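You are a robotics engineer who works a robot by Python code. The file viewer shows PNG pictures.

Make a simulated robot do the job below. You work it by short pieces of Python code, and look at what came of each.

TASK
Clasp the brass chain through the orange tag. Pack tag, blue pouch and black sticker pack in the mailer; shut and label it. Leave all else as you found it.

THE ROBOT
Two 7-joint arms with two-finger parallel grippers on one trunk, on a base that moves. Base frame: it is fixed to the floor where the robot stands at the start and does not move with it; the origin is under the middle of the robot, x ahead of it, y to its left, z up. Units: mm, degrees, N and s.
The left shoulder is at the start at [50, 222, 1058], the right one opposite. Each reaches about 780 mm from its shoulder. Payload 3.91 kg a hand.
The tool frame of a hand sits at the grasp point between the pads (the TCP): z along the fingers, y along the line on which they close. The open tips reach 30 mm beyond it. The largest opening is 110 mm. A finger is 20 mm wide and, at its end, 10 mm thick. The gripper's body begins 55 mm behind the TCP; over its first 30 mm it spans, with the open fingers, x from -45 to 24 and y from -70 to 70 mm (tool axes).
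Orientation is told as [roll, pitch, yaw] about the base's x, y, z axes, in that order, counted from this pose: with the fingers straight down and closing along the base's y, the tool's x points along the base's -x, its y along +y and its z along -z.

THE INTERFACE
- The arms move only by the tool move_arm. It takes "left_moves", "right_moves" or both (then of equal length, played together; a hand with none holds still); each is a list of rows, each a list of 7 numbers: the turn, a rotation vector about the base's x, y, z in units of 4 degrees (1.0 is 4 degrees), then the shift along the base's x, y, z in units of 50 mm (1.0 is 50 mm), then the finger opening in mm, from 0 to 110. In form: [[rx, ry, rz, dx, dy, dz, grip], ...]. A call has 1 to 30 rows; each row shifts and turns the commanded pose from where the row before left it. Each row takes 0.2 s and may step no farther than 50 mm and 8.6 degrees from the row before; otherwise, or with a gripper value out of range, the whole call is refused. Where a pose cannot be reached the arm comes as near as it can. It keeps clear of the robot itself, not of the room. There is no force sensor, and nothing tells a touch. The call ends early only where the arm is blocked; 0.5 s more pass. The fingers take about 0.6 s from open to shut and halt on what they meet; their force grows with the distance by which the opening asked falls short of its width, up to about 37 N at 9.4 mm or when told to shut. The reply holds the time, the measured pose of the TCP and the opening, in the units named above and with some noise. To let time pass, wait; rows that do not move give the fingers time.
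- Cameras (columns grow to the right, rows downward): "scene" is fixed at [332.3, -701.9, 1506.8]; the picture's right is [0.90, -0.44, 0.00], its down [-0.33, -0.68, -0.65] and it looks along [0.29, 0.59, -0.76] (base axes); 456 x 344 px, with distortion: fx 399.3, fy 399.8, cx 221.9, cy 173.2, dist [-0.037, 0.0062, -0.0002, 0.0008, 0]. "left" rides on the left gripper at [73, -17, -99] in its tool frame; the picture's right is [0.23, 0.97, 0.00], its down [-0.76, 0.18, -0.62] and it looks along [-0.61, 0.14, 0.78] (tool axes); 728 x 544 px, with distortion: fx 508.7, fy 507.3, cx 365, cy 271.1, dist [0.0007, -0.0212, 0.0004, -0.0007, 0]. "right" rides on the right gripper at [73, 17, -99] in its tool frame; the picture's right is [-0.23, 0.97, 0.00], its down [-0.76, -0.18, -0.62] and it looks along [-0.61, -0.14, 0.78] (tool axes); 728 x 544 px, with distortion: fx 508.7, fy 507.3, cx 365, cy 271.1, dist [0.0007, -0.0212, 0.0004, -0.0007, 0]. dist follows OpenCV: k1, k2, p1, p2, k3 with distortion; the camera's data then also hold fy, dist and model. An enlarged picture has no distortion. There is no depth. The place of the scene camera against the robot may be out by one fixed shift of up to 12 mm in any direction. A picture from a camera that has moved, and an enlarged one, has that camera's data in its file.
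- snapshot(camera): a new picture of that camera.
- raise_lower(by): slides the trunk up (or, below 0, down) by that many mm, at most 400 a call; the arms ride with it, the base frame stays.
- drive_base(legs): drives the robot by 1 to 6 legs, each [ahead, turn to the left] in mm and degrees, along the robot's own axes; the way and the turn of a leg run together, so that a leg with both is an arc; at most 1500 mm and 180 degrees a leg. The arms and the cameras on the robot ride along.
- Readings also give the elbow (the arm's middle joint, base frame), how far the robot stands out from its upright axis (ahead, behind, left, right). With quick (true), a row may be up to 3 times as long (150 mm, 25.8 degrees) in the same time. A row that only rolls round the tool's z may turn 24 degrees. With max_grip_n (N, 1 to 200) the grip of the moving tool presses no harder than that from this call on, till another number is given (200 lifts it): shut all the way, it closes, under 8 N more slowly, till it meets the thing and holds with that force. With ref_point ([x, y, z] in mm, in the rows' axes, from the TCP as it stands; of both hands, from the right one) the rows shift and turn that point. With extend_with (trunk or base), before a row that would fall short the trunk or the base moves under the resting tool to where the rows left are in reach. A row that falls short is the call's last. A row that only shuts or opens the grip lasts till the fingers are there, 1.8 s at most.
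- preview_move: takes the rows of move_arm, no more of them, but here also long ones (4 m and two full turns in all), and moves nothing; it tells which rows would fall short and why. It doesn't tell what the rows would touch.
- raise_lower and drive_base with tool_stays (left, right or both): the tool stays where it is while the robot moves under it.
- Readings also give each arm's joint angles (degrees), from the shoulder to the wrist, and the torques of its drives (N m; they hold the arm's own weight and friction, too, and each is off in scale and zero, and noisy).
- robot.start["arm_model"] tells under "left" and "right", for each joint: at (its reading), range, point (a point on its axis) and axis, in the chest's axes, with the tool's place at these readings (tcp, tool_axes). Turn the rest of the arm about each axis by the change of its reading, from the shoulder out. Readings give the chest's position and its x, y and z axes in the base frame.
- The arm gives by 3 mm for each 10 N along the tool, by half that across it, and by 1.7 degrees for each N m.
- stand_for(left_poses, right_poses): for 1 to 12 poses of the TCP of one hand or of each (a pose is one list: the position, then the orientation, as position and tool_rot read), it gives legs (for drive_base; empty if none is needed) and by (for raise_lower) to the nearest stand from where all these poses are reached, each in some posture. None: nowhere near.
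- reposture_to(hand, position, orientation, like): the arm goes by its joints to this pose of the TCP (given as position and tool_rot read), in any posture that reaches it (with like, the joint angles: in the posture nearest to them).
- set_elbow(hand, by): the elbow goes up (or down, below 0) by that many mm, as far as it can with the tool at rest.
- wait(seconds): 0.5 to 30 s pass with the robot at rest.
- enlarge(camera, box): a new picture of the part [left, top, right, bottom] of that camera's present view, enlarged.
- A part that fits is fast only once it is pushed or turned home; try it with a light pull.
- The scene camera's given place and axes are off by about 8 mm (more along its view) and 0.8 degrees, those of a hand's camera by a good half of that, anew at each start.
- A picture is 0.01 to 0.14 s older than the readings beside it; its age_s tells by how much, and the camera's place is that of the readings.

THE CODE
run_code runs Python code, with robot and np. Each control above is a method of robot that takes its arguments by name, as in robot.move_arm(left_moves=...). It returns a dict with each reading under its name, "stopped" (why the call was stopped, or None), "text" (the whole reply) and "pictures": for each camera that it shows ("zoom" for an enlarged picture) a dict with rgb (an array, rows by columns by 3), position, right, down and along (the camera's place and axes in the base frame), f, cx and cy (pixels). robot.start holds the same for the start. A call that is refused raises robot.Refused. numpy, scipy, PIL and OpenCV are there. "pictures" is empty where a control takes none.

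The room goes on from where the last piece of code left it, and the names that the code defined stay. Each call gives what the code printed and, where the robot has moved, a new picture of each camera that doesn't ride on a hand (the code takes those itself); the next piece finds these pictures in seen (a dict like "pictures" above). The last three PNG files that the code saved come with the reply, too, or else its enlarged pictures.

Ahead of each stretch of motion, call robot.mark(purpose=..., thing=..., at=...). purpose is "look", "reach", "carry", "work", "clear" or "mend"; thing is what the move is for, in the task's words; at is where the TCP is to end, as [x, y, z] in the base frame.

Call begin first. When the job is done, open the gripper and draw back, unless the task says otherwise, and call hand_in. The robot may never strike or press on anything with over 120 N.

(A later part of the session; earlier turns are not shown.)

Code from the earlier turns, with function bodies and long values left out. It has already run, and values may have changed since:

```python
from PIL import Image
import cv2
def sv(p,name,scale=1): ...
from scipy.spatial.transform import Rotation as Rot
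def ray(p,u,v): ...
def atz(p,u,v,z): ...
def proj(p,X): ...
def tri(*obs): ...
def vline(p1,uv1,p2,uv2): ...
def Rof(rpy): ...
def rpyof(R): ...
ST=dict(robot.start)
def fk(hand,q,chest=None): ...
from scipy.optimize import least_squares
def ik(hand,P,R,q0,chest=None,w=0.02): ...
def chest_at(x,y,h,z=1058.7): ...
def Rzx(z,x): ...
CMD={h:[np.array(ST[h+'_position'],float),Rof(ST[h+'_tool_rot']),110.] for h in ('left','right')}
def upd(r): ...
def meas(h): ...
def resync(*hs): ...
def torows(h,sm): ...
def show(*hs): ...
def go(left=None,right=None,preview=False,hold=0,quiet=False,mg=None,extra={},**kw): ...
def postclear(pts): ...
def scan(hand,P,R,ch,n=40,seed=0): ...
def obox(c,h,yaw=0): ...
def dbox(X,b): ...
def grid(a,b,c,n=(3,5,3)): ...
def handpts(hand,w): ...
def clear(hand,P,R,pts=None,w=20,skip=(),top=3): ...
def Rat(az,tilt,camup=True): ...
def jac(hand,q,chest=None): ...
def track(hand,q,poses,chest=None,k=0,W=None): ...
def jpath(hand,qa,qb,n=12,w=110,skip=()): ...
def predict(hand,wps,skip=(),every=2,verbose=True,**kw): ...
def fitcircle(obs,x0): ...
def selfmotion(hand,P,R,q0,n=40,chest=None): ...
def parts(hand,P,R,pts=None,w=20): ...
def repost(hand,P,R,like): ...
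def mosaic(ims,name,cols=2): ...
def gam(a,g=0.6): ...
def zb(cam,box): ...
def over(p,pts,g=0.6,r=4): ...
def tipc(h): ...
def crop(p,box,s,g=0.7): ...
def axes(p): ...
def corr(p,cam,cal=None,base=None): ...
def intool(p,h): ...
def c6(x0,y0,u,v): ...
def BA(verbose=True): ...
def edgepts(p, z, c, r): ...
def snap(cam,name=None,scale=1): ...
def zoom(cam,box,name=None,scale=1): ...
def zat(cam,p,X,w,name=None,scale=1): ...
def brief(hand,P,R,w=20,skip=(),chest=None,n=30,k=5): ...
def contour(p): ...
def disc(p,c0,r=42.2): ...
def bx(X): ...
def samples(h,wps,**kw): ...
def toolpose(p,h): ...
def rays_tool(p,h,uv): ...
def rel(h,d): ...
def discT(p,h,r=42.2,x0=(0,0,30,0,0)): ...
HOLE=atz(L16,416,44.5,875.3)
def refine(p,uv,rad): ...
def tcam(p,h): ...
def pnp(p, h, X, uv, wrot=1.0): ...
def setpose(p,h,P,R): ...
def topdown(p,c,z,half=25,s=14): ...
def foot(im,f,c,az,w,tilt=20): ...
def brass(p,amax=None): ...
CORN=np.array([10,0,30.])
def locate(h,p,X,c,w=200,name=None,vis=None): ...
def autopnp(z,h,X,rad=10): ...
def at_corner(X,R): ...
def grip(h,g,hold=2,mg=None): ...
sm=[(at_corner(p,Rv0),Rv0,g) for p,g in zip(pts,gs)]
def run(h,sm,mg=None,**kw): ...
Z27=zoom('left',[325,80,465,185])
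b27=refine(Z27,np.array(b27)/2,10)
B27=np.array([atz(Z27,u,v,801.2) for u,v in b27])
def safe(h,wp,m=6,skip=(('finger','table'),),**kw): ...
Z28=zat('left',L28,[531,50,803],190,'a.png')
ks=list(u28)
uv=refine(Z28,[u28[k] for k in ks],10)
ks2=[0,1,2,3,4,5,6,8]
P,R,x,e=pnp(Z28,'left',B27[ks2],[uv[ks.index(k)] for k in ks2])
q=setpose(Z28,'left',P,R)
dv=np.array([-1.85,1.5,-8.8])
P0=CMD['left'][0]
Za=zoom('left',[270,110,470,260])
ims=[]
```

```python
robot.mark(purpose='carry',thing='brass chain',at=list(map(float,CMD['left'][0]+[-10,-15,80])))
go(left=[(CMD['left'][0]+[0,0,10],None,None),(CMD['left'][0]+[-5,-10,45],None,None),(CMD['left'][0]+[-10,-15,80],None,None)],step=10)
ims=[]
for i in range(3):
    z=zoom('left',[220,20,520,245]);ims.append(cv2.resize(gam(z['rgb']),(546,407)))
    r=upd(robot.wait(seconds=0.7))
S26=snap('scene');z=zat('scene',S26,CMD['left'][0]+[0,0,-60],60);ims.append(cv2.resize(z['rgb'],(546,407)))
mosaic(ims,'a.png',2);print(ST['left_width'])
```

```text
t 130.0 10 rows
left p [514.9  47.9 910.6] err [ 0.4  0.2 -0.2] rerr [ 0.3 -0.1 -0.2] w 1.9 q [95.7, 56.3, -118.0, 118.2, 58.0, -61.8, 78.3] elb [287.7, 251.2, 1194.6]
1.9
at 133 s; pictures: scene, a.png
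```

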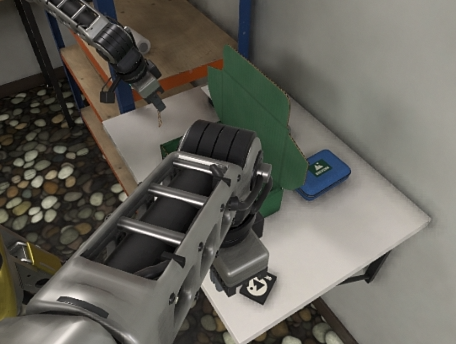

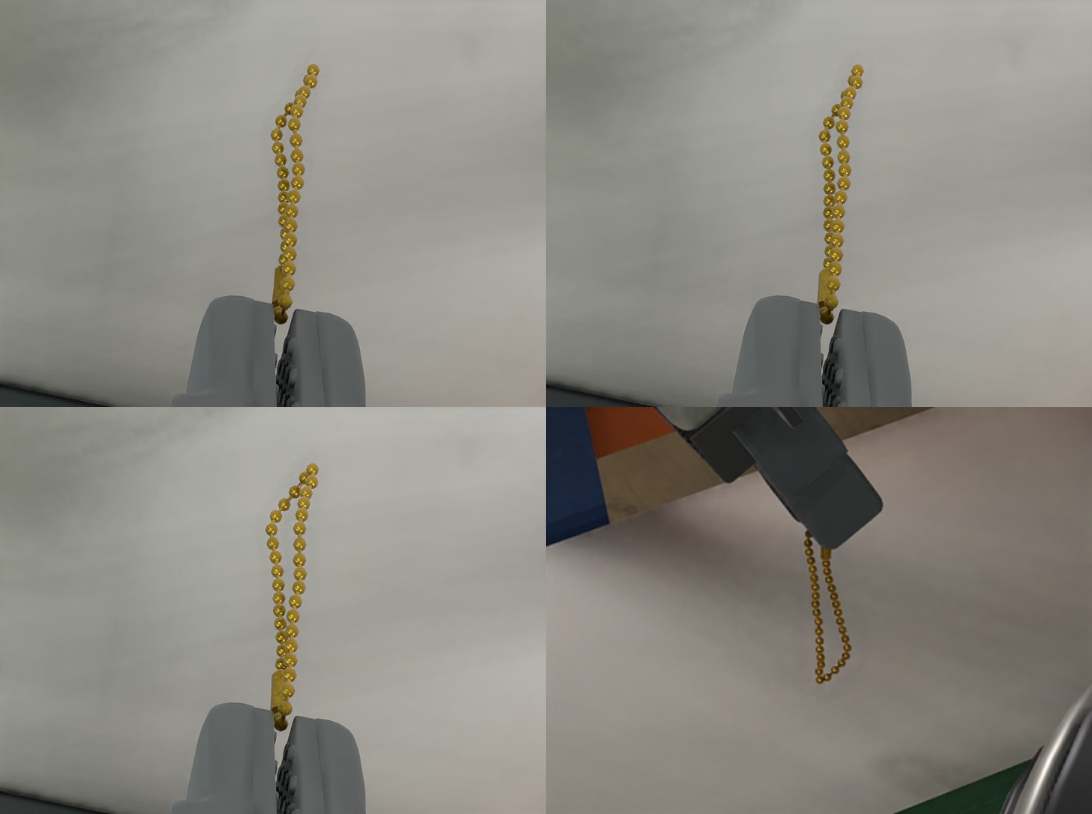

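```python
def hands_clear(PL,RL,wl,PR,RR,wr,ptsL=None,ptsR=None):
    # least gap between the parts of the two hands (boxes against points)
    def boxes(h,w):
        s=-1 if h=='left' else 1
        return dict(tipA=([0,w/2+5.5,10],[10,5.5,20]),tipB=([0,-w/2-5.5,10],[10,5.5,20]),fing=([0,0,-22],[11,w/2+20,33]),body=([-10.5,0,-70],[34.5,70,15]),house=([0,0,-110],[32,62,25]),back=([-44,0,-110],[14,28,30]),cam=([80,19*s,-108],[29,27,29]),wrist=([0,0,-185],[48,48,50]))
    out=[]
    for (h1,P1,R1,w1),(h2,P2,R2,w2) in ((('left',PL,RL,wl),('right',PR,RR,wr)),(('right',PR,RR,wr),('left',PL,RL,wl))):
        for n1,(c,hs) in boxes(h1,w1).items():
            X=(np.array(c)+grid((-1,1),(-1,1),(-1,1),(4,6,6))*hs)@R1.T+P1;Y=(X-P2)@R2
            for n2,(c2,h2s) in boxes(h2,w2).items():
                out.append((round(float(dbox(Y,(np.array(c2),np.eye(3),np.array(h2s))).min()),1),h1[0]+n1,h2[0]+n2))
    return sorted(out)[:3]
HO=np.array([505,-165,1015.])
RL=Rat(-90,32,False);RR=Rat(90,88,True)
PLh=at_corner(HO,RL);PRh=HO+[0,-2,-19]-RR@np.array([10,0,27.])
print(hands_clear(PLh,RL,2,PRh,RR,10))
wl=[(at_corner([505,0,950],Rat(-20,25,False)),Rat(-20,25,False),None),(PLh,RL,None)]
predict('left',wl,every=3,skip=(('finger','table'),))
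wr=[(PRh+[0,-70,0],RR,12)]
predict('right',wr,every=3)
```

```text
[(19.1, 'ltipA', 'rtipA'), (19.1, 'ltipB', 'rtipB'), (19.1, 'rtipA', 'ltipA')]
0 [512.8  41.6 920. ] q [  97.   57. -118.  120.   59.  -61.   75.] elb [ 284.  253. 1201.] [(56, 'fore', 'post'), (83, 'fore', 'rack')] 
3 [503.8   8.2 970. ] q [ 104.   60. -116.  125.   68.  -58.   53.] elb [ 271.  259. 1220.] [(67, 'fore', 'post'), (88, 'finger', 'box')] 
6 [502.4 -36.8 996.8] q [ 106.   57. -114.  124.   80.  -53.   30.] elb [ 281.  251. 1231.] [(65, 'fore', 'post'), (88, 'body', 'wings')] 
9 [ 503.5  -85.5 1016.5] q [ 106.   51. -109.  119.   94.  -50.    4.] elb [ 306.  234. 1236.] [(56, 'fore', 'post'), (62, 'body', 'lid')] 
12 [ 504.5 -134.1 1036.2] q [ 102.   43. -103.  111.  109.  -53.  -22.] elb [ 337.  206. 1234.] [(40, 'elbow', 'post'), (45, 'fore', 'post')] 
14 [ 505.  -157.6 1045.7] q [ 101.   39. -100.  106.  114.  -57.  -33.] elb [ 354.  188. 1230.] [(25, 'elbow', 'post'), (40, 'fore', 'post')] 
left 15 rows, worst (25, 'elbow', 'post')
0 [ 428.7 -495.8 1074.2] q [-10. 123.  13. 128. 120. -71.  42.] elb [ 228. -686. 1348.] [(230, 'body', 'lid'), (236, 'body', 'wings')] 
3 [ 442.6 -453.6 1058.3] q [-26. 125.  21. 119. 136. -67.  46.] elb [ 274. -674. 1340.] [(187, 'body', 'lid'), (190, 'body', 'wings')] 
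6 [ 456.5 -411.4 1042.4] q [-40. 126.  27. 112. 152. -64.  48.] elb [ 310. -667. 1317.] [(146, 'body', 'wings'), (153, 'body', 'lid')] 
9 [ 470.4 -369.1 1026.5] q [-57. 124.  38. 107. 163. -59.  52.] elb [ 335. -671. 1270.] [(108, 'body', 'wings'), (127, 'body', 'lid')] 
12 [ 484.3 -326.9 1010.5] q [-66. 119.  46. 112. 164. -46.  65.] elb [ 330. -683. 1239.] [(86, 'body', 'wings'), (107, 'body', 'lid')] MISS
15 [ 498.3 -284.7  994.6] q [-67. 119.  47. 120. 165. -28.  81.] elb [ 329. -684. 1237.] [(83, 'body', 'wings'), (88, 'body', 'box')] MISS
17 [ 505.  -264.3  986.9] q [-68. 121.  48. 123. 165. -18.  91.] elb [ 337. -678. 1239.] [(65, 'body', 'box'), (84, 'body', 'wings')] MISS
right 18 rows, worst (65, 'body', 'box')
at 133 s; pictures: none, as the robot has not moved
```

```python
print('pull');brief('right',PRh,RR,10,k=5,n=40)
for az,tl in ((90,5),(120,5),(150,5)):
    RT=Rat(az,tl,True);PT_=HOLE+[0,0,110]-RT@np.array([-14,0,30.])
    print('thread',az);brief('right',PT_,RT,3,k=3,n=24)
```

```text
pull
    [ 14.  13. -17. 102.  96. -67. 113.] [ 252. -496.  909.] [(57, 'body', 'box'), (71, 'wrist', 'box')]
    [  12.  -22.   13.  102.   67. -103.  108.] [ 231. -330.  921.] [(57, 'body', 'box'), (71, 'wrist', 'box')]
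    [ 31.  37. -50. 102. 128. -40. 100.] [ 311. -598.  983.] [(57, 'body', 'box'), (71, 'wrist', 'box')]
    [ 51.  45. -78. 102. 163. -30.  74.] [ 354. -624. 1050.] [(57, 'body', 'box'), (71, 'wrist', 'box')]
    [  97.   31. -141.  102. -116.  -47.   15.] [ 432. -566. 1206.] [(57, 'body', 'box'), (71, 'wrist', 'box')]
    [ 11.   0.  -6. 102. -95.  81. -66.] [ 237. -436.  900.] [(57, 'body', 'box'), (71, 'wrist', 'box')]
    [ 26.  33. -43. 102. -60.  44. -76.] [ 299. -585.  965.] [(57, 'body', 'box'), (71, 'wrist', 'box')]
    [ 31.  37. -50. 102. -52.  40. -80.] [ 312. -599.  984.] [(57, 'body', 'box'), (71, 'wrist', 'box')]
    [ 41.  42. -63. 102. -36.  33. -91.] [ 333. -615. 1017.] [(57, 'body', 'box'), (71, 'wrist', 'box')]
    [  87.   39. -126.  102.   48.   38. -156.] [ 415. -598. 1165.] [(57, 'body', 'box'), (71, 'wrist', 'box')]
thread 90
    [  61.   30.  -53.  115.   76. -114.  168.] [ 410. -558. 1071.] [(100, 'body', 'lid'), (111, 'finger', 'box')]
    [  61.   30.  -53.  115.   76. -114.  168.] [ 410. -558. 1071.] [(100, 'body', 'lid'), (111, 'finger', 'box')]
    [-65. 145.  64. 115. 106. -67. 167.] [ 406. -580. 1288.] [(100, 'body', 'lid'), (111, 'finger', 'box')]
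    [  61.   30.  -53.  115. -104.  114.  -12.] [ 410. -558. 1071.] [(100, 'body', 'lid'), (111, 'finger', 'box')]
    [ 105.   38. -104.  115.  -80.   76.  -11.] [ 413. -591. 1247.] [(100, 'body', 'lid'), (111, 'finger', 'box')]
    [ 139.   16. -146.  115.  -44.   42.  -31.] [ 368. -497. 1396.] [(100, 'body', 'lid'), (111, 'finger', 'box')]
thread 120
    [  63.   30.  -54.  114.   79. -114.  139.] [ 411. -560. 1076.] [(92, 'body', 'lid'), (108, 'body', 'wings')]
    [  63.   30.  -54.  114.   79. -114.  139.] [ 411. -560. 1076.] [(92, 'body', 'lid'), (108, 'body', 'wings')]
    [-64. 146.  63. 114. 109. -68. 135.] [ 406. -576. 1293.] [(92, 'body', 'lid'), (108, 'body', 'wings')]
    [  63.   30.  -54.  114. -101.  114.  -41.] [ 411. -560. 1076.] [(92, 'body', 'lid'), (108, 'body', 'wings')]
    [ 103.   38. -102.  114.  -79.   79.  -41.] [ 415. -591. 1240.] [(92, 'body', 'lid'), (108, 'body', 'wings')]
    [ 139.   15. -146.  114.  -42.   44.  -64.] [ 369. -496. 1395.] [(92, 'body', 'lid'), (108, 'body', 'wings')]
thread 150
    [  65.   31.  -57.  113.   82. -114.  110.] [ 414. -563. 1085.] [(98, 'body', 'lid'), (112, 'finger', 'box')]
    [  65.   31.  -57.  113.   82. -114.  110.] [ 414. -563. 1085.] [(98, 'body', 'lid'), (112, 'finger', 'box')]
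    [-65. 146.  64. 113. 110. -71. 105.] [ 408. -576. 1289.] [(98, 'body', 'lid'), (112, 'finger', 'box')]
    [ 65.  31. -57. 113. -98. 114. -70.] [ 414. -563. 1086.] [(98, 'body', 'lid'), (112, 'finger', 'box')]
    [ 102.   37. -100.  113.  -78.   82.  -71.] [ 417. -589. 1235.] [(98, 'body', 'lid'), (112, 'finger', 'box')]
    [ 139.   15. -146.  113.  -40.   46.  -94.] [ 370. -493. 1395.] [(98, 'body', 'lid'), (112, 'finger', 'box')]
at 133 s; pictures: none, as the robot has not moved
```

```python
safe('left',wl)
robot.mark(purpose='carry',thing='brass chain',at=list(map(float,PLh)))
go(left=wl,step=25,rstep=6)
PRpre=PRh+[0,-45,0]
c=selfmotion('right',PRpre,RR,[31,40,-50,105,125,-40,100],n=5)
qr=min(c,key=lambda q:abs(q[2]+42));print(qr)
jpath('right',np.array(ST['right_joint angles']),qr,8,10)
z=zoom('left',[220,0,520,225],'a.png')
```

```text
left worst (25, 'elbow', 'post') miss 0.0 q end [ 101.   39. -100.  106.  114.  -57.  -33.]
t 137.6 18 rows
left p [ 507.4 -156.7 1046.6] err [2.4 0.9 0.9] rerr [ 0.   0.1 -0.3] w 1.9 q [100.6, 38.4, -99.3, 105.6, 114.7, -57.7, -34.1] elb [355.2, 186.2, 1229.2]
[ 27.1  42.4 -44.4 103.2 132.2 -44.7  96.9]
 0.00 [ 425.6 -503.1 1078.1] [ 219.  -688.8 1347.4] [(239, 'body', 'lid'), (245, 'body', 'wings')]
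 0.14 [ 439.8 -500.3 1061.8] [ 205.9 -718.5 1294.9] [(229, 'finger', 'table'), (230, 'body', 'wings')]
 0.29 [ 455.4 -488.4 1042.9] [ 200.9 -735.4 1236.6] [(208, 'finger', 'table'), (213, 'finger', 'box')]
 0.43 [ 472. -465. 1023.] [ 204.8 -738.8 1176.3] [(183, 'finger', 'box'), (189, 'finger', 'table')]
 0.57 [ 488.1 -428.4 1004.6] [ 217.5 -728.6 1118. ] [(140, 'finger', 'box'), (163, 'body', 'wings')]
 0.71 [ 501.3 -377.8  990.7] [ 237.8 -705.2 1065.5] [(99, 'finger', 'box'), (122, 'body', 'wings')]
 0.86 [ 508.3 -313.8  984.1] [ 263.7 -670.  1021.8] [(84, 'body', 'wings'), (91, 'finger', 'box')]
 1.00 [ 505.  -239.3  986.9] [ 292.5 -624.6  989.6] [(57, 'body', 'box'), (82, 'body', 'lid')]
at 138 s; pictures: scene, a.png
```

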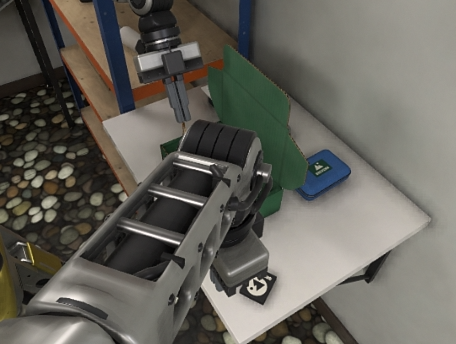

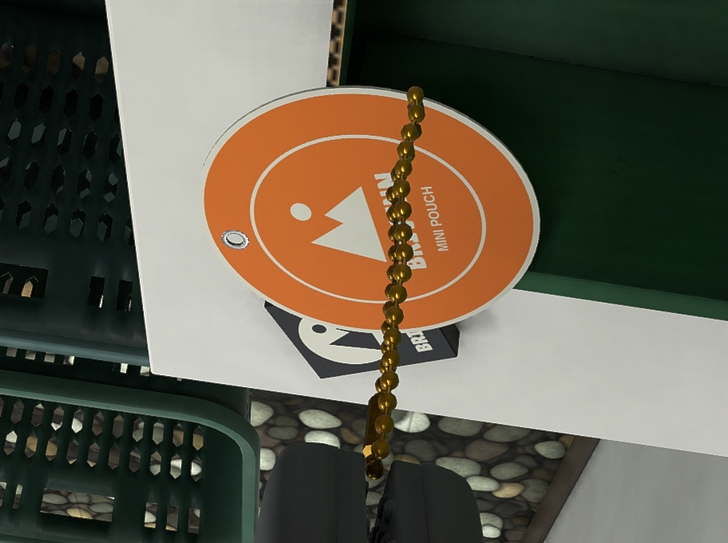

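```python
L29=snap('left','a.png')
for X in ([264,-670,1022],[205,-739,1176],[292,-625,990],[292,-700,900]): print(proj(L29,X))
```

```text
[ 77.3 360.9]
[  5.3 494.5]
[ 99.1 329. ]
[136.9 273.2]
at 141 s; pictures: a.png
```

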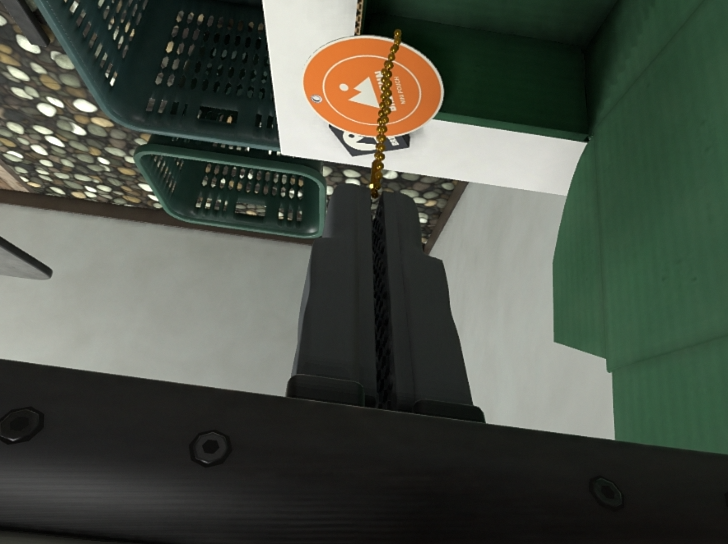

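```python
robot.mark(purpose='reach',thing='brass chain',at=list(map(float,PRh)))
repost('right',PRpre,RR,qr)
go(right=[(PRh+[0,-22,0],None,12)],step=15)
R30=snap('right','a.png');L30=snap('left','b.png')
ZR30=zat('right',R30,HO+[0,0,-22],200,'c.png')
```

```text
t 143.9
right p [ 504.8 -239.6  987.3] err [-0.2 -0.3  0.4] rerr [ 0.  -0.1  0.1] w 2.2 q [29.0, 43.7, -46.9, 103.5, 134.7, -43.4, 95.5] elb [297.5, -628.2, 995.9]
t 144.8 2 rows
right p [ 504.8 -216.6  988.1] err [-0.2 -0.3  1.2] rerr [ 0.  -0.1 -0.1] w 11.8 q [30.9, 40.6, -49.3, 103.1, 131.9, -40.8, 97.6] elb [306.4, -614.4, 987.3]
at 145 s; pictures: scene, a.png, b.png, c.png
```

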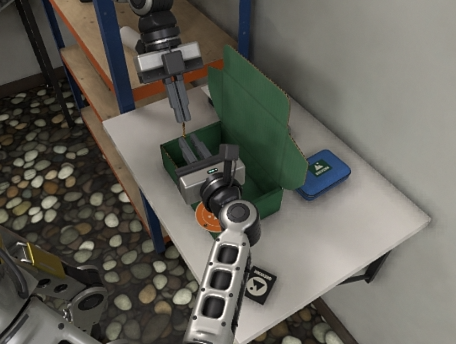

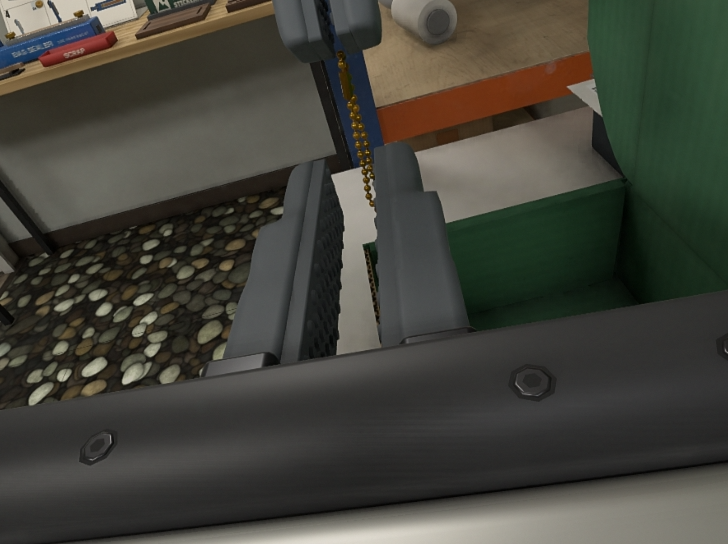

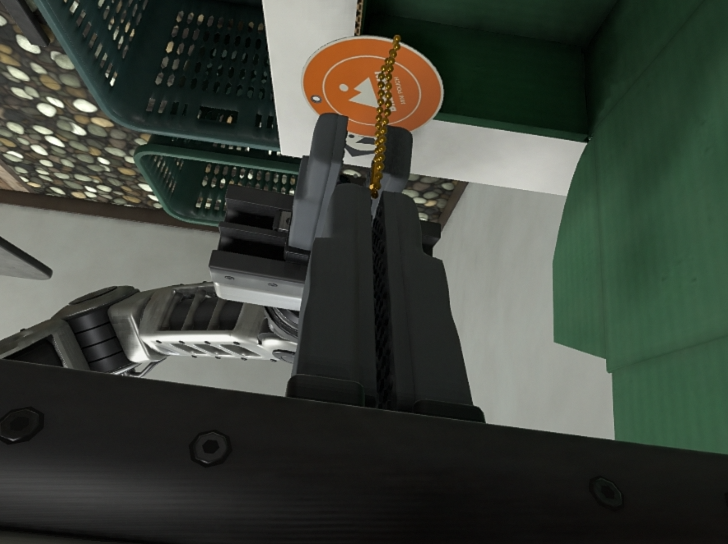

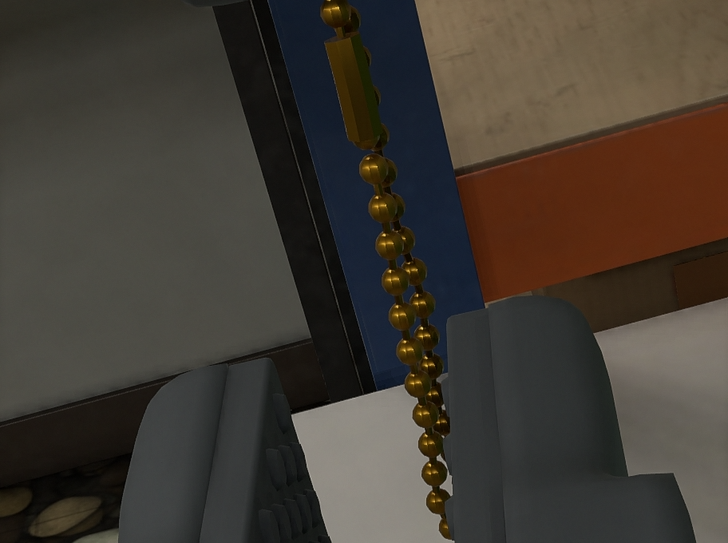

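```python
def tips(h,P,R,w): return {(sx,sy):P+R@np.array([sx*9.73,sy*(w/2+.89),30]) for sx in(1,-1) for sy in(1,-1)}
def mark_im(p,pts,g=.55,col=(255,0,0)):
    im=gam(p['rgb'],g).copy()
    for k,X in (pts.items() if isinstance(pts,dict) else enumerate(pts)):
        u,v=proj(p,X)
        if abs(u)<1e4 and abs(v)<1e4: cv2.circle(im,(int(round(u)),int(round(v))),3,col,1);cv2.putText(im,str(k),(int(u)+5,int(v)-4),0,.4,col)
    return im
ZLa=zoom('left',[300,100,440,205]);ZRa=zoom('right',[265,10,405,115])
PLc,RLc=toolpose(ZLa,'left');PRc,RRc=toolpose(ZRa,'right')
Image.fromarray(mark_im(ZLa,tips('right',PRc,RRc,11.8))).resize((1456,1086),Image.LANCZOS).save('a.png')
Image.fromarray(mark_im(ZRa,tips('left',PLc,RLc,1.9))).resize((1456,1086),Image.LANCZOS).save('b.png')
```

```text
at 145 s; pictures: a.png, b.png
```

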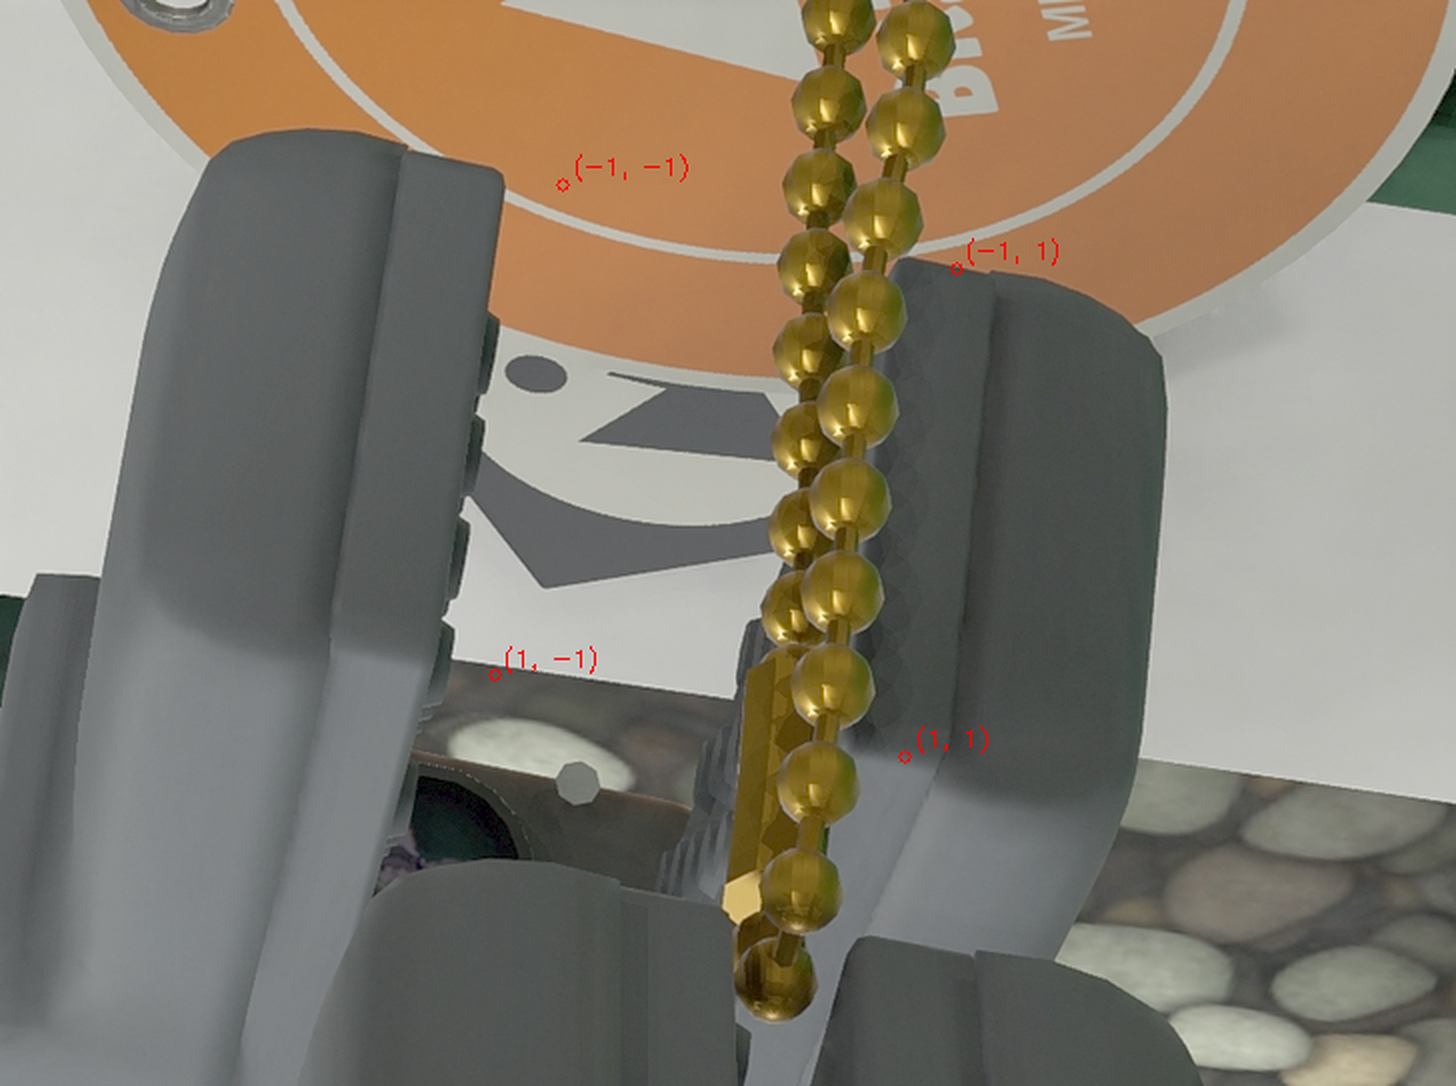

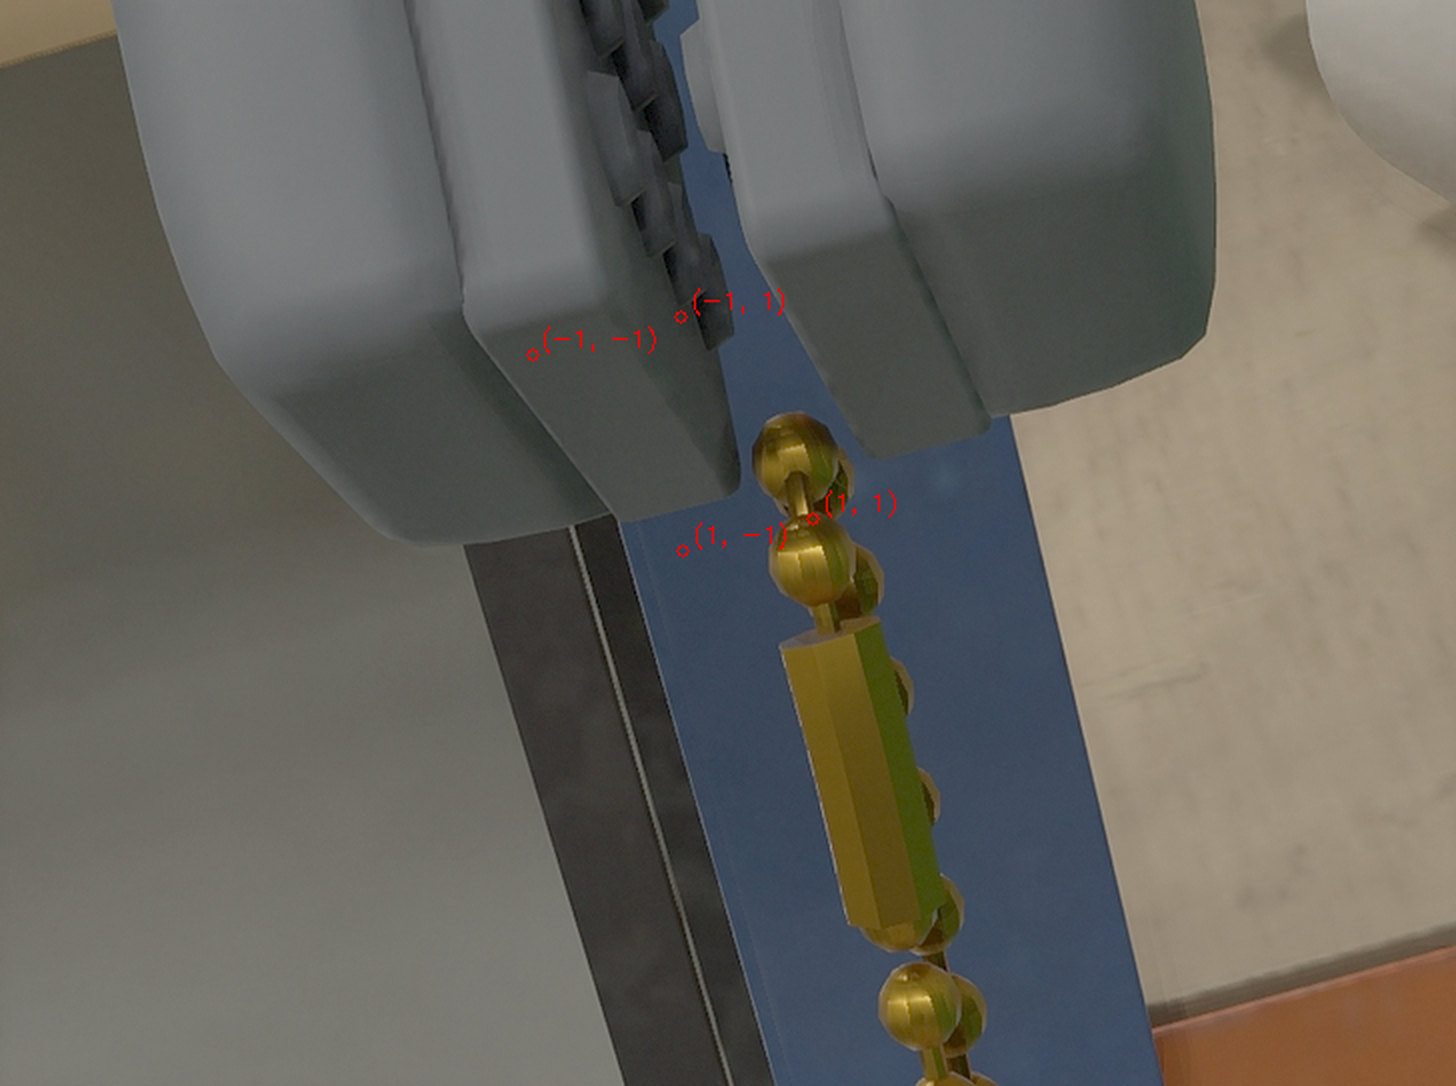

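```python
def tipc(w,k): return np.array([k[0]*9.73,k[1]*(w/2+.89),30.])
def relfit(zl,obsL,zr,obsR,wl,wr,pairs=()):
    # obsL: corners of the right hand seen by the left camera; obsR the other way. Right hand keeps its pose.
    PL,RL_=toolpose(zl,'left');PR,RR_=toolpose(zr,'right');qr=setpose(zr,'right',PR,RR_)
    def pose(x): return PL+x[:3],Rot.from_rotvec(np.radians(x[3:])).as_matrix()@RL_
    def f(x):
        P,R=pose(x);ql=setpose(zl,'left',P,R);r=[]
        for k,uv in obsL.items(): r+=list((proj(ql,PR+RR_@tipc(wr,k))-uv)*508.7/zl['f']/.5)
        for k,uv in obsR.items(): r+=list((proj(qr,P+R@tipc(wl,k))-uv)*508.7/zr['f']/.5)
        for a,b in pairs: r.append(tri((ql,*a),(qr,*b))[1][0]/.1)
        return np.r_[r,x[:3]/2.5,x[3:]/.3]
    s=least_squares(f,np.zeros(6));P,R=pose(s.x)
    with np.printoptions(precision=2): print('rel',s.x,'rms',np.sqrt((s.fun**2).mean()).round(2))
    return setpose(zl,'left',P,R),qr,(P,R),(PR,RR_)
h=lambda u,v:(u/2-.25,v/2-.25)
ql,qr_,TL,TR=relfit(ZLa,{(-1,-1):h(505,172),(-1,1):h(897,256),(1,-1):h(432,665)},ZRa,{(1,-1):h(742,492),(1,1):h(872,461),(-1,-1):h(612,290),(-1,1):h(748,258)},1.9,11.8)
q30=setpose(ZR30,'right',*TR)
nearR=[(373,170),(383,207),(389,244),(395,281),(401,316),(410,351),(418,383)]
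farL=[(796,610),(804,528),(807,441),(809,350),(814,266),(820,186),(828,103)]
for i,(a,b) in enumerate(zip(farL,nearR)):
    X,e=tri((ql,*h(*a)),(q30,*b));print(35-i,X,e.round(2),'tool R',(X-TR[0])@TR[1])
nearL=[(832,686),(843,592),(851,498),(858,405),(868,311),(884,217)]
farR=[(388,172),(393,205),(402,239),(414,271),(421,304),(426,336),(430,366)]
for a in nearL:
    o,d=ray(ql,*h(*a));print([ (lambda X:np.round((X-TR[0])@TR[1],1).tolist())(tri((ql,*h(*a)),(q30,*b))[0]) for b in farR[:4]])
X,e=tri((ql,*h(777,981)),(qr_,*h(815,490)));print('ball3 in left tool',(X-TL[0])@TL[1],e)
X,e=tri((ql,*h(768,945)),(qr_,*h(796,455)));print('ball2 in left tool',(X-TL[0])@TL[1],e)
```

```text
rel [1.89 0.97 0.75 0.1  0.02 0.08] rms 0.63
35 [ 508.2 -169.5 1003.2] [0. 0.] tool R [16.   2.5 45.8]
34 [ 508.3 -169.8 1000.2] [0.1 0.1] tool R [13.   2.5 45.6]
33 [ 508.  -170.   997.1] [0. 0.] tool R [ 9.9  2.3 45.5]
32 [ 507.8 -170.1  993.9] [0. 0.] tool R [ 6.6  2.  45.5]
31 [ 507.6 -170.2  990.8] [0. 0.] tool R [ 3.5  1.8 45.5]
30 [ 507.5 -170.6  987.6] [0. 0.] tool R [ 0.4  1.8 45.2]
29 [ 507.5 -170.6  984.5] [0. 0.] tool R [-2.7  1.7 45.3]
[[16.6, 4.0, 43.1], [14.9, 4.2, 40.6], [13.1, 4.6, 38.0], [11.4, 5.1, 35.5]]
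[[15.4, 3.7, 46.3], [13.7, 3.8, 43.8], [11.8, 4.2, 41.2], [10.1, 4.7, 38.7]]
[[14.3, 3.2, 49.3], [12.5, 3.4, 46.8], [10.6, 3.8, 44.2], [8.8, 4.2, 41.7]]
[[13.2, 2.8, 52.1], [11.4, 3.0, 49.7], [9.4, 3.3, 47.1], [7.5, 3.8, 44.6]]
[[12.2, 2.4, 55.0], [10.2, 2.6, 52.5], [8.2, 3.0, 49.9], [6.3, 3.4, 47.4]]
[[11.1, 2.2, 57.8], [9.2, 2.3, 55.3], [7.1, 2.7, 52.7], [5.1, 3.2, 50.3]]
ball3 in left tool [ 7.1  0.3 31. ] [0.1 0.1]
ball2 in left tool [ 9.  -0.4 29.5] [0.2 0.2]
at 145 s; pictures: none, as the robot has not moved
```

```python
d=np.array([5.7,2.2,18.0])
robot.mark(purpose='reach',thing='brass chain',at=list(map(float,rel('right',d))))
go(right=[(rel('right',d*[1,1,.45]),None,None),(rel('right',d),None,None)],n=4,blend=False)
def pair(wl=None,wr=None,boxL=None,boxR=None,cw=140,at=None):
    pl=snap('left');pr=snap('right')
    zl=zat('left',pl,at,cw);zr=zat('right',pr,at,cw)
    Image.fromarray(mark_im(zl,tips('right',*toolpose(zr,'right'),ST['right_width']))).resize((1456,1086),Image.LANCZOS).save('a.png')
    Image.fromarray(mark_im(zr,tips('left',*toolpose(zl,'left'),ST['left_width']))).resize((1456,1086),Image.LANCZOS).save('b.png')
    return zl,zr
ZLa,ZRa=pair(at=[508,-169,1002],cw=160)
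```

```text
t 146.3 4 rows
right p [ 506.1 -198.4  992.5] err [-1.1 -0.3  0.5] rerr [ 0.  -0.1  0. ] w 11.8 q [33.0, 38.6, -51.2, 102.9, 129.9, -38.8, 99.9] elb [317.1, -603.4, 990.0]
at 147 s; pictures: scene, a.png, b.png
```

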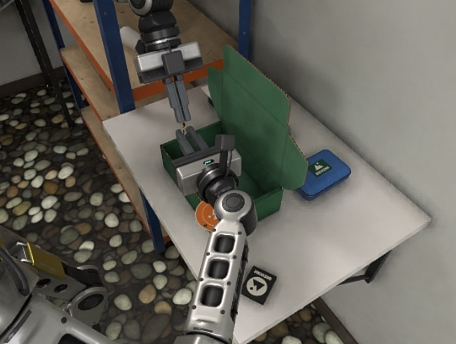

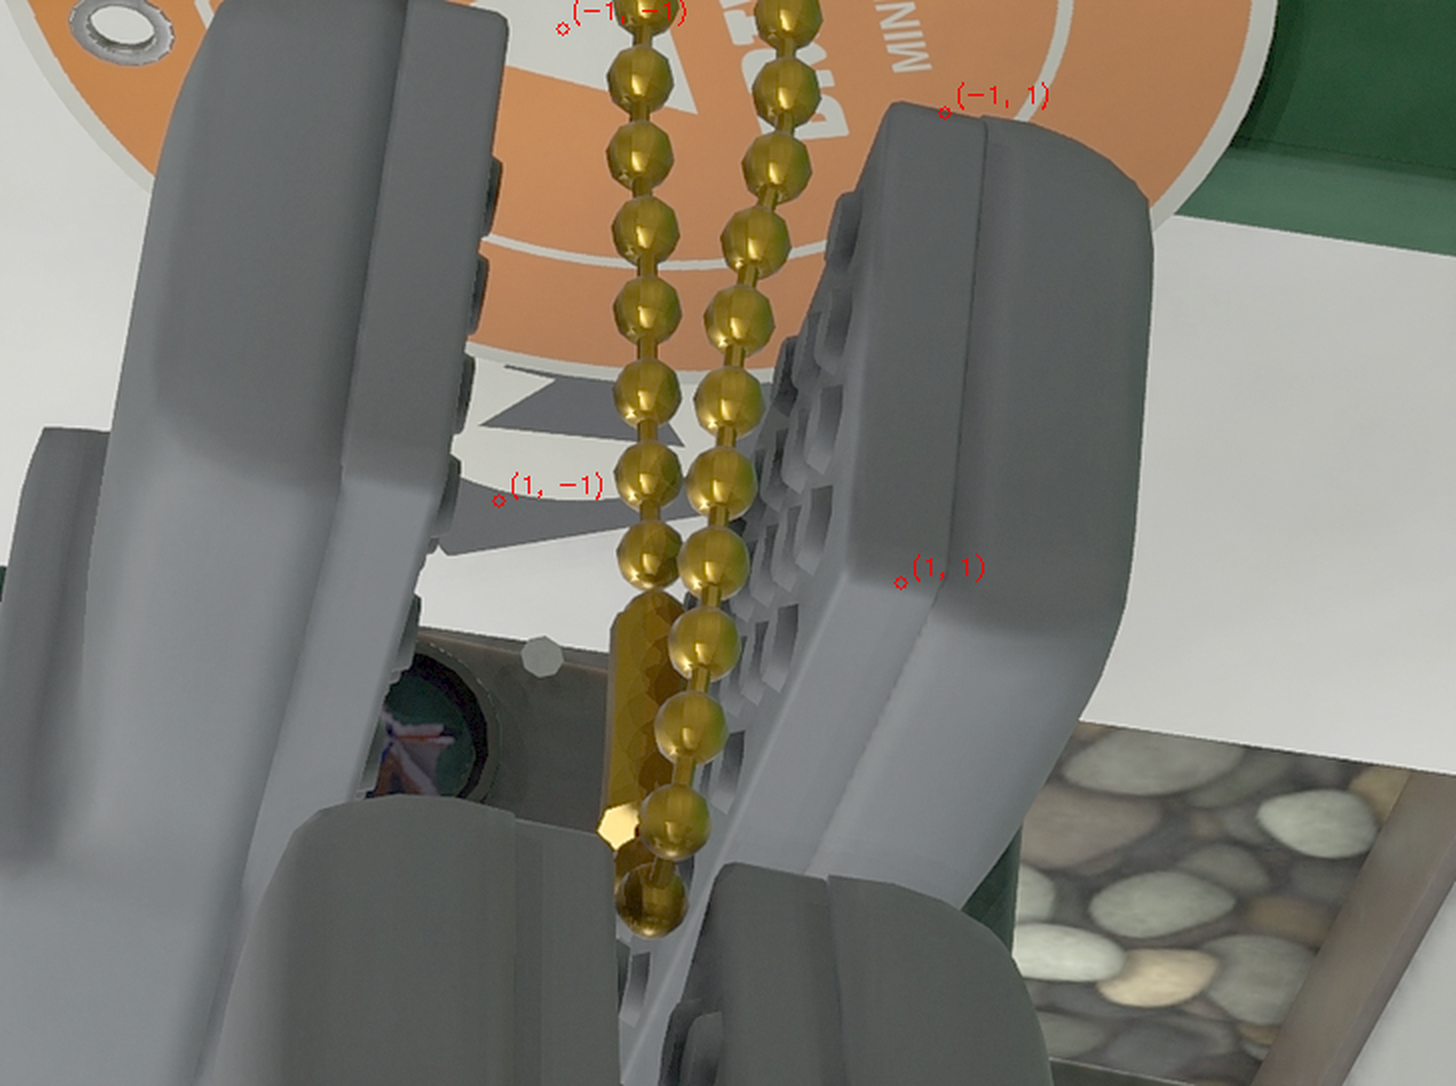

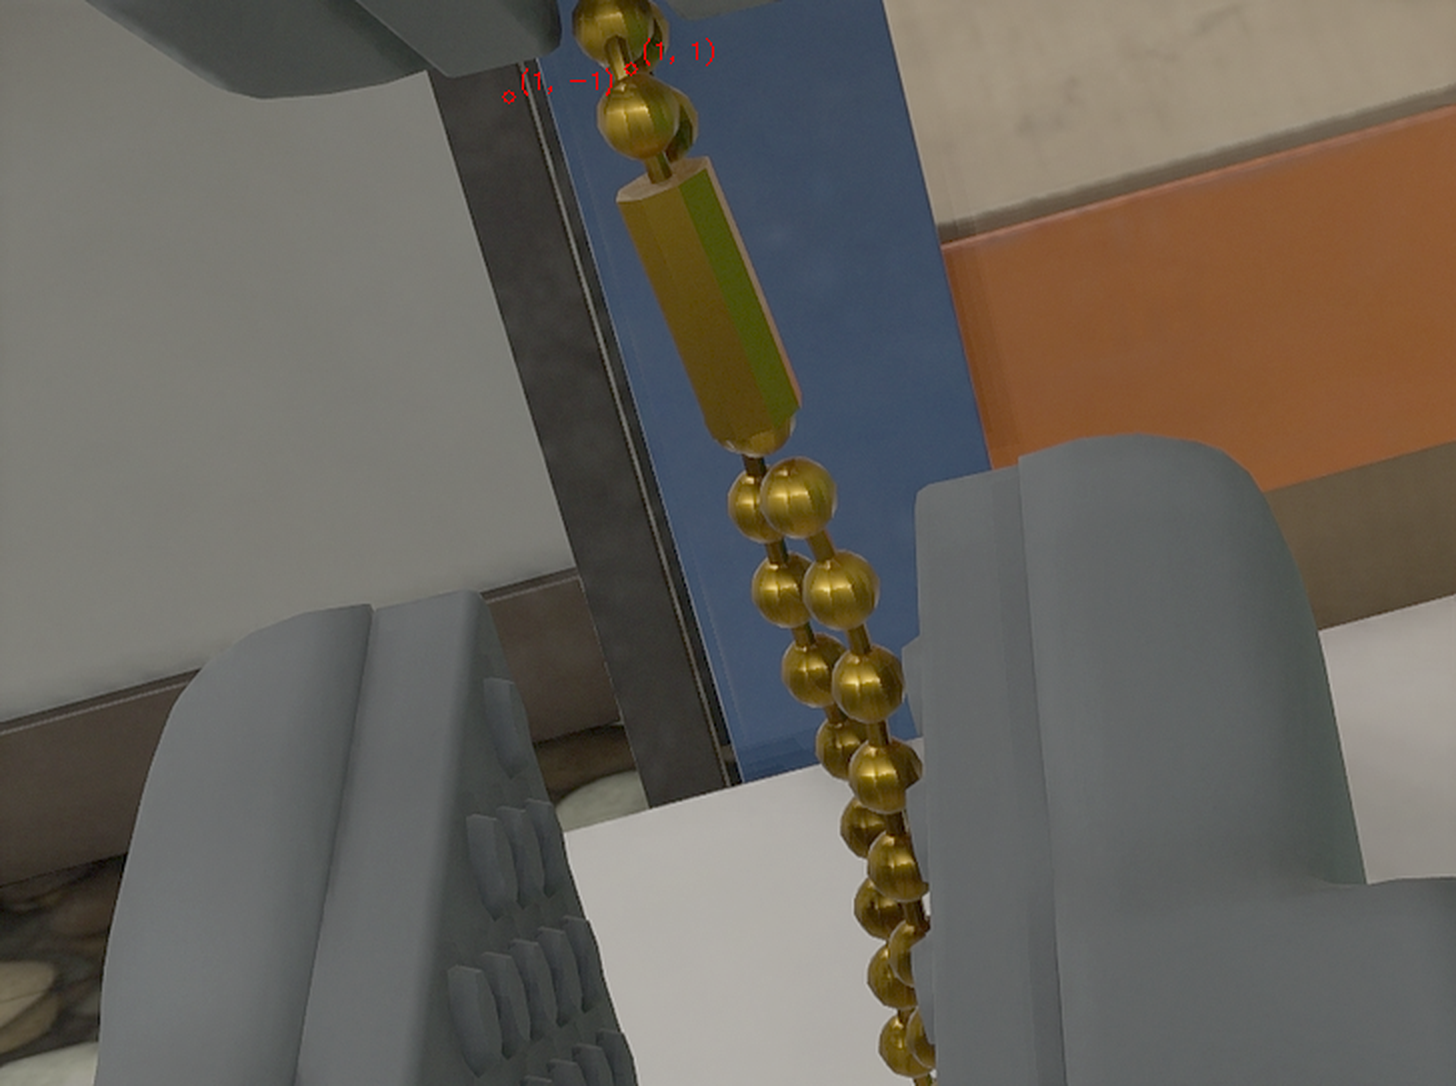

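```python
ql,qr_,TL,TR=relfit(ZLa,{(-1,-1):h(509,15),(-1,1):h(890,100),(1,-1):h(441,492),(1,1):h(845,578)},ZRa,{(1,-1):h(563,47),(1,1):h(683,21)},1.9,11.8)
def tR(X): return (X-TR[0])@TR[1]
for i,(a,b) in enumerate(zip([(651,553),(648,476),(646,395),(646,313),(645,232)],[(798,496),(841,589),(867,683),(885,776),(903,866)])):
    X,e=tri((ql,*h(*a)),(qr_,*h(*b)));print(35-i,e.round(2),tR(X))
oL=[(713,562),(720,482),(729,400),(739,319),(756,241),(776,166),(786,92)];oR=[(763,505),(785,590),(815,670),(848,748),(873,826),(886,905)]
for off in (-1,0,1):
    Xs=[tri((ql,*h(*oL[i+off+1])),(qr_,*h(*oR[i])))[0] for i in range(5)];print(off,[np.round(tR(X),1).tolist() for X in Xs])
```

```text
rel [ 1.71  1.14  0.59 -0.19 -0.06  0.05] rms 0.54
35 [1.5 1.5] [10.2  1.8 29.7]
34 [2. 2.] [ 7.1  1.9 29.5]
33 [2.2 2.2] [ 3.8  1.8 29.4]
32 [2.3 2.3] [ 0.5  1.5 29.5]
31 [2.4 2.4] [-2.7  1.2 29.5]
-1 [[10.3, 2.3, 29.9], [7.3, 2.2, 30.1], [4.3, 2.3, 30.5], [1.2, 2.5, 30.8], [-1.8, 2.6, 31.2]]
0 [[9.0, 1.9, 32.5], [6.0, 1.9, 32.8], [3.0, 2.0, 33.1], [-0.1, 2.3, 33.3], [-3.1, 2.5, 33.5]]
1 [[7.8, 1.5, 35.2], [4.8, 1.5, 35.4], [1.7, 1.8, 35.6], [-1.3, 2.1, 35.7], [-4.3, 2.2, 35.8]]
at 147 s; pictures: none, as the robot has not moved
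```

```python
go(right=[(rel('right',[0,.8,1.4]),None,None)],n=1)
grip('right',2.22,3)
ZLa,ZRa=pair(at=[508,-169,1002],cw=160)
```

```text
t 149.8 1 rows
right p [ 506.9 -196.1  992.4] err [-1.1  0.6  0.4] rerr [-0.1 -0.1  0. ] w 11.8 q [33.1, 38.2, -51.3, 102.6, 129.8, -38.8, 99.9] elb [317.0, -603.0, 985.2]
right asked 2.22 reads 2.5 t 151.0 None
at 151 s; pictures: scene, a.png, b.png
```

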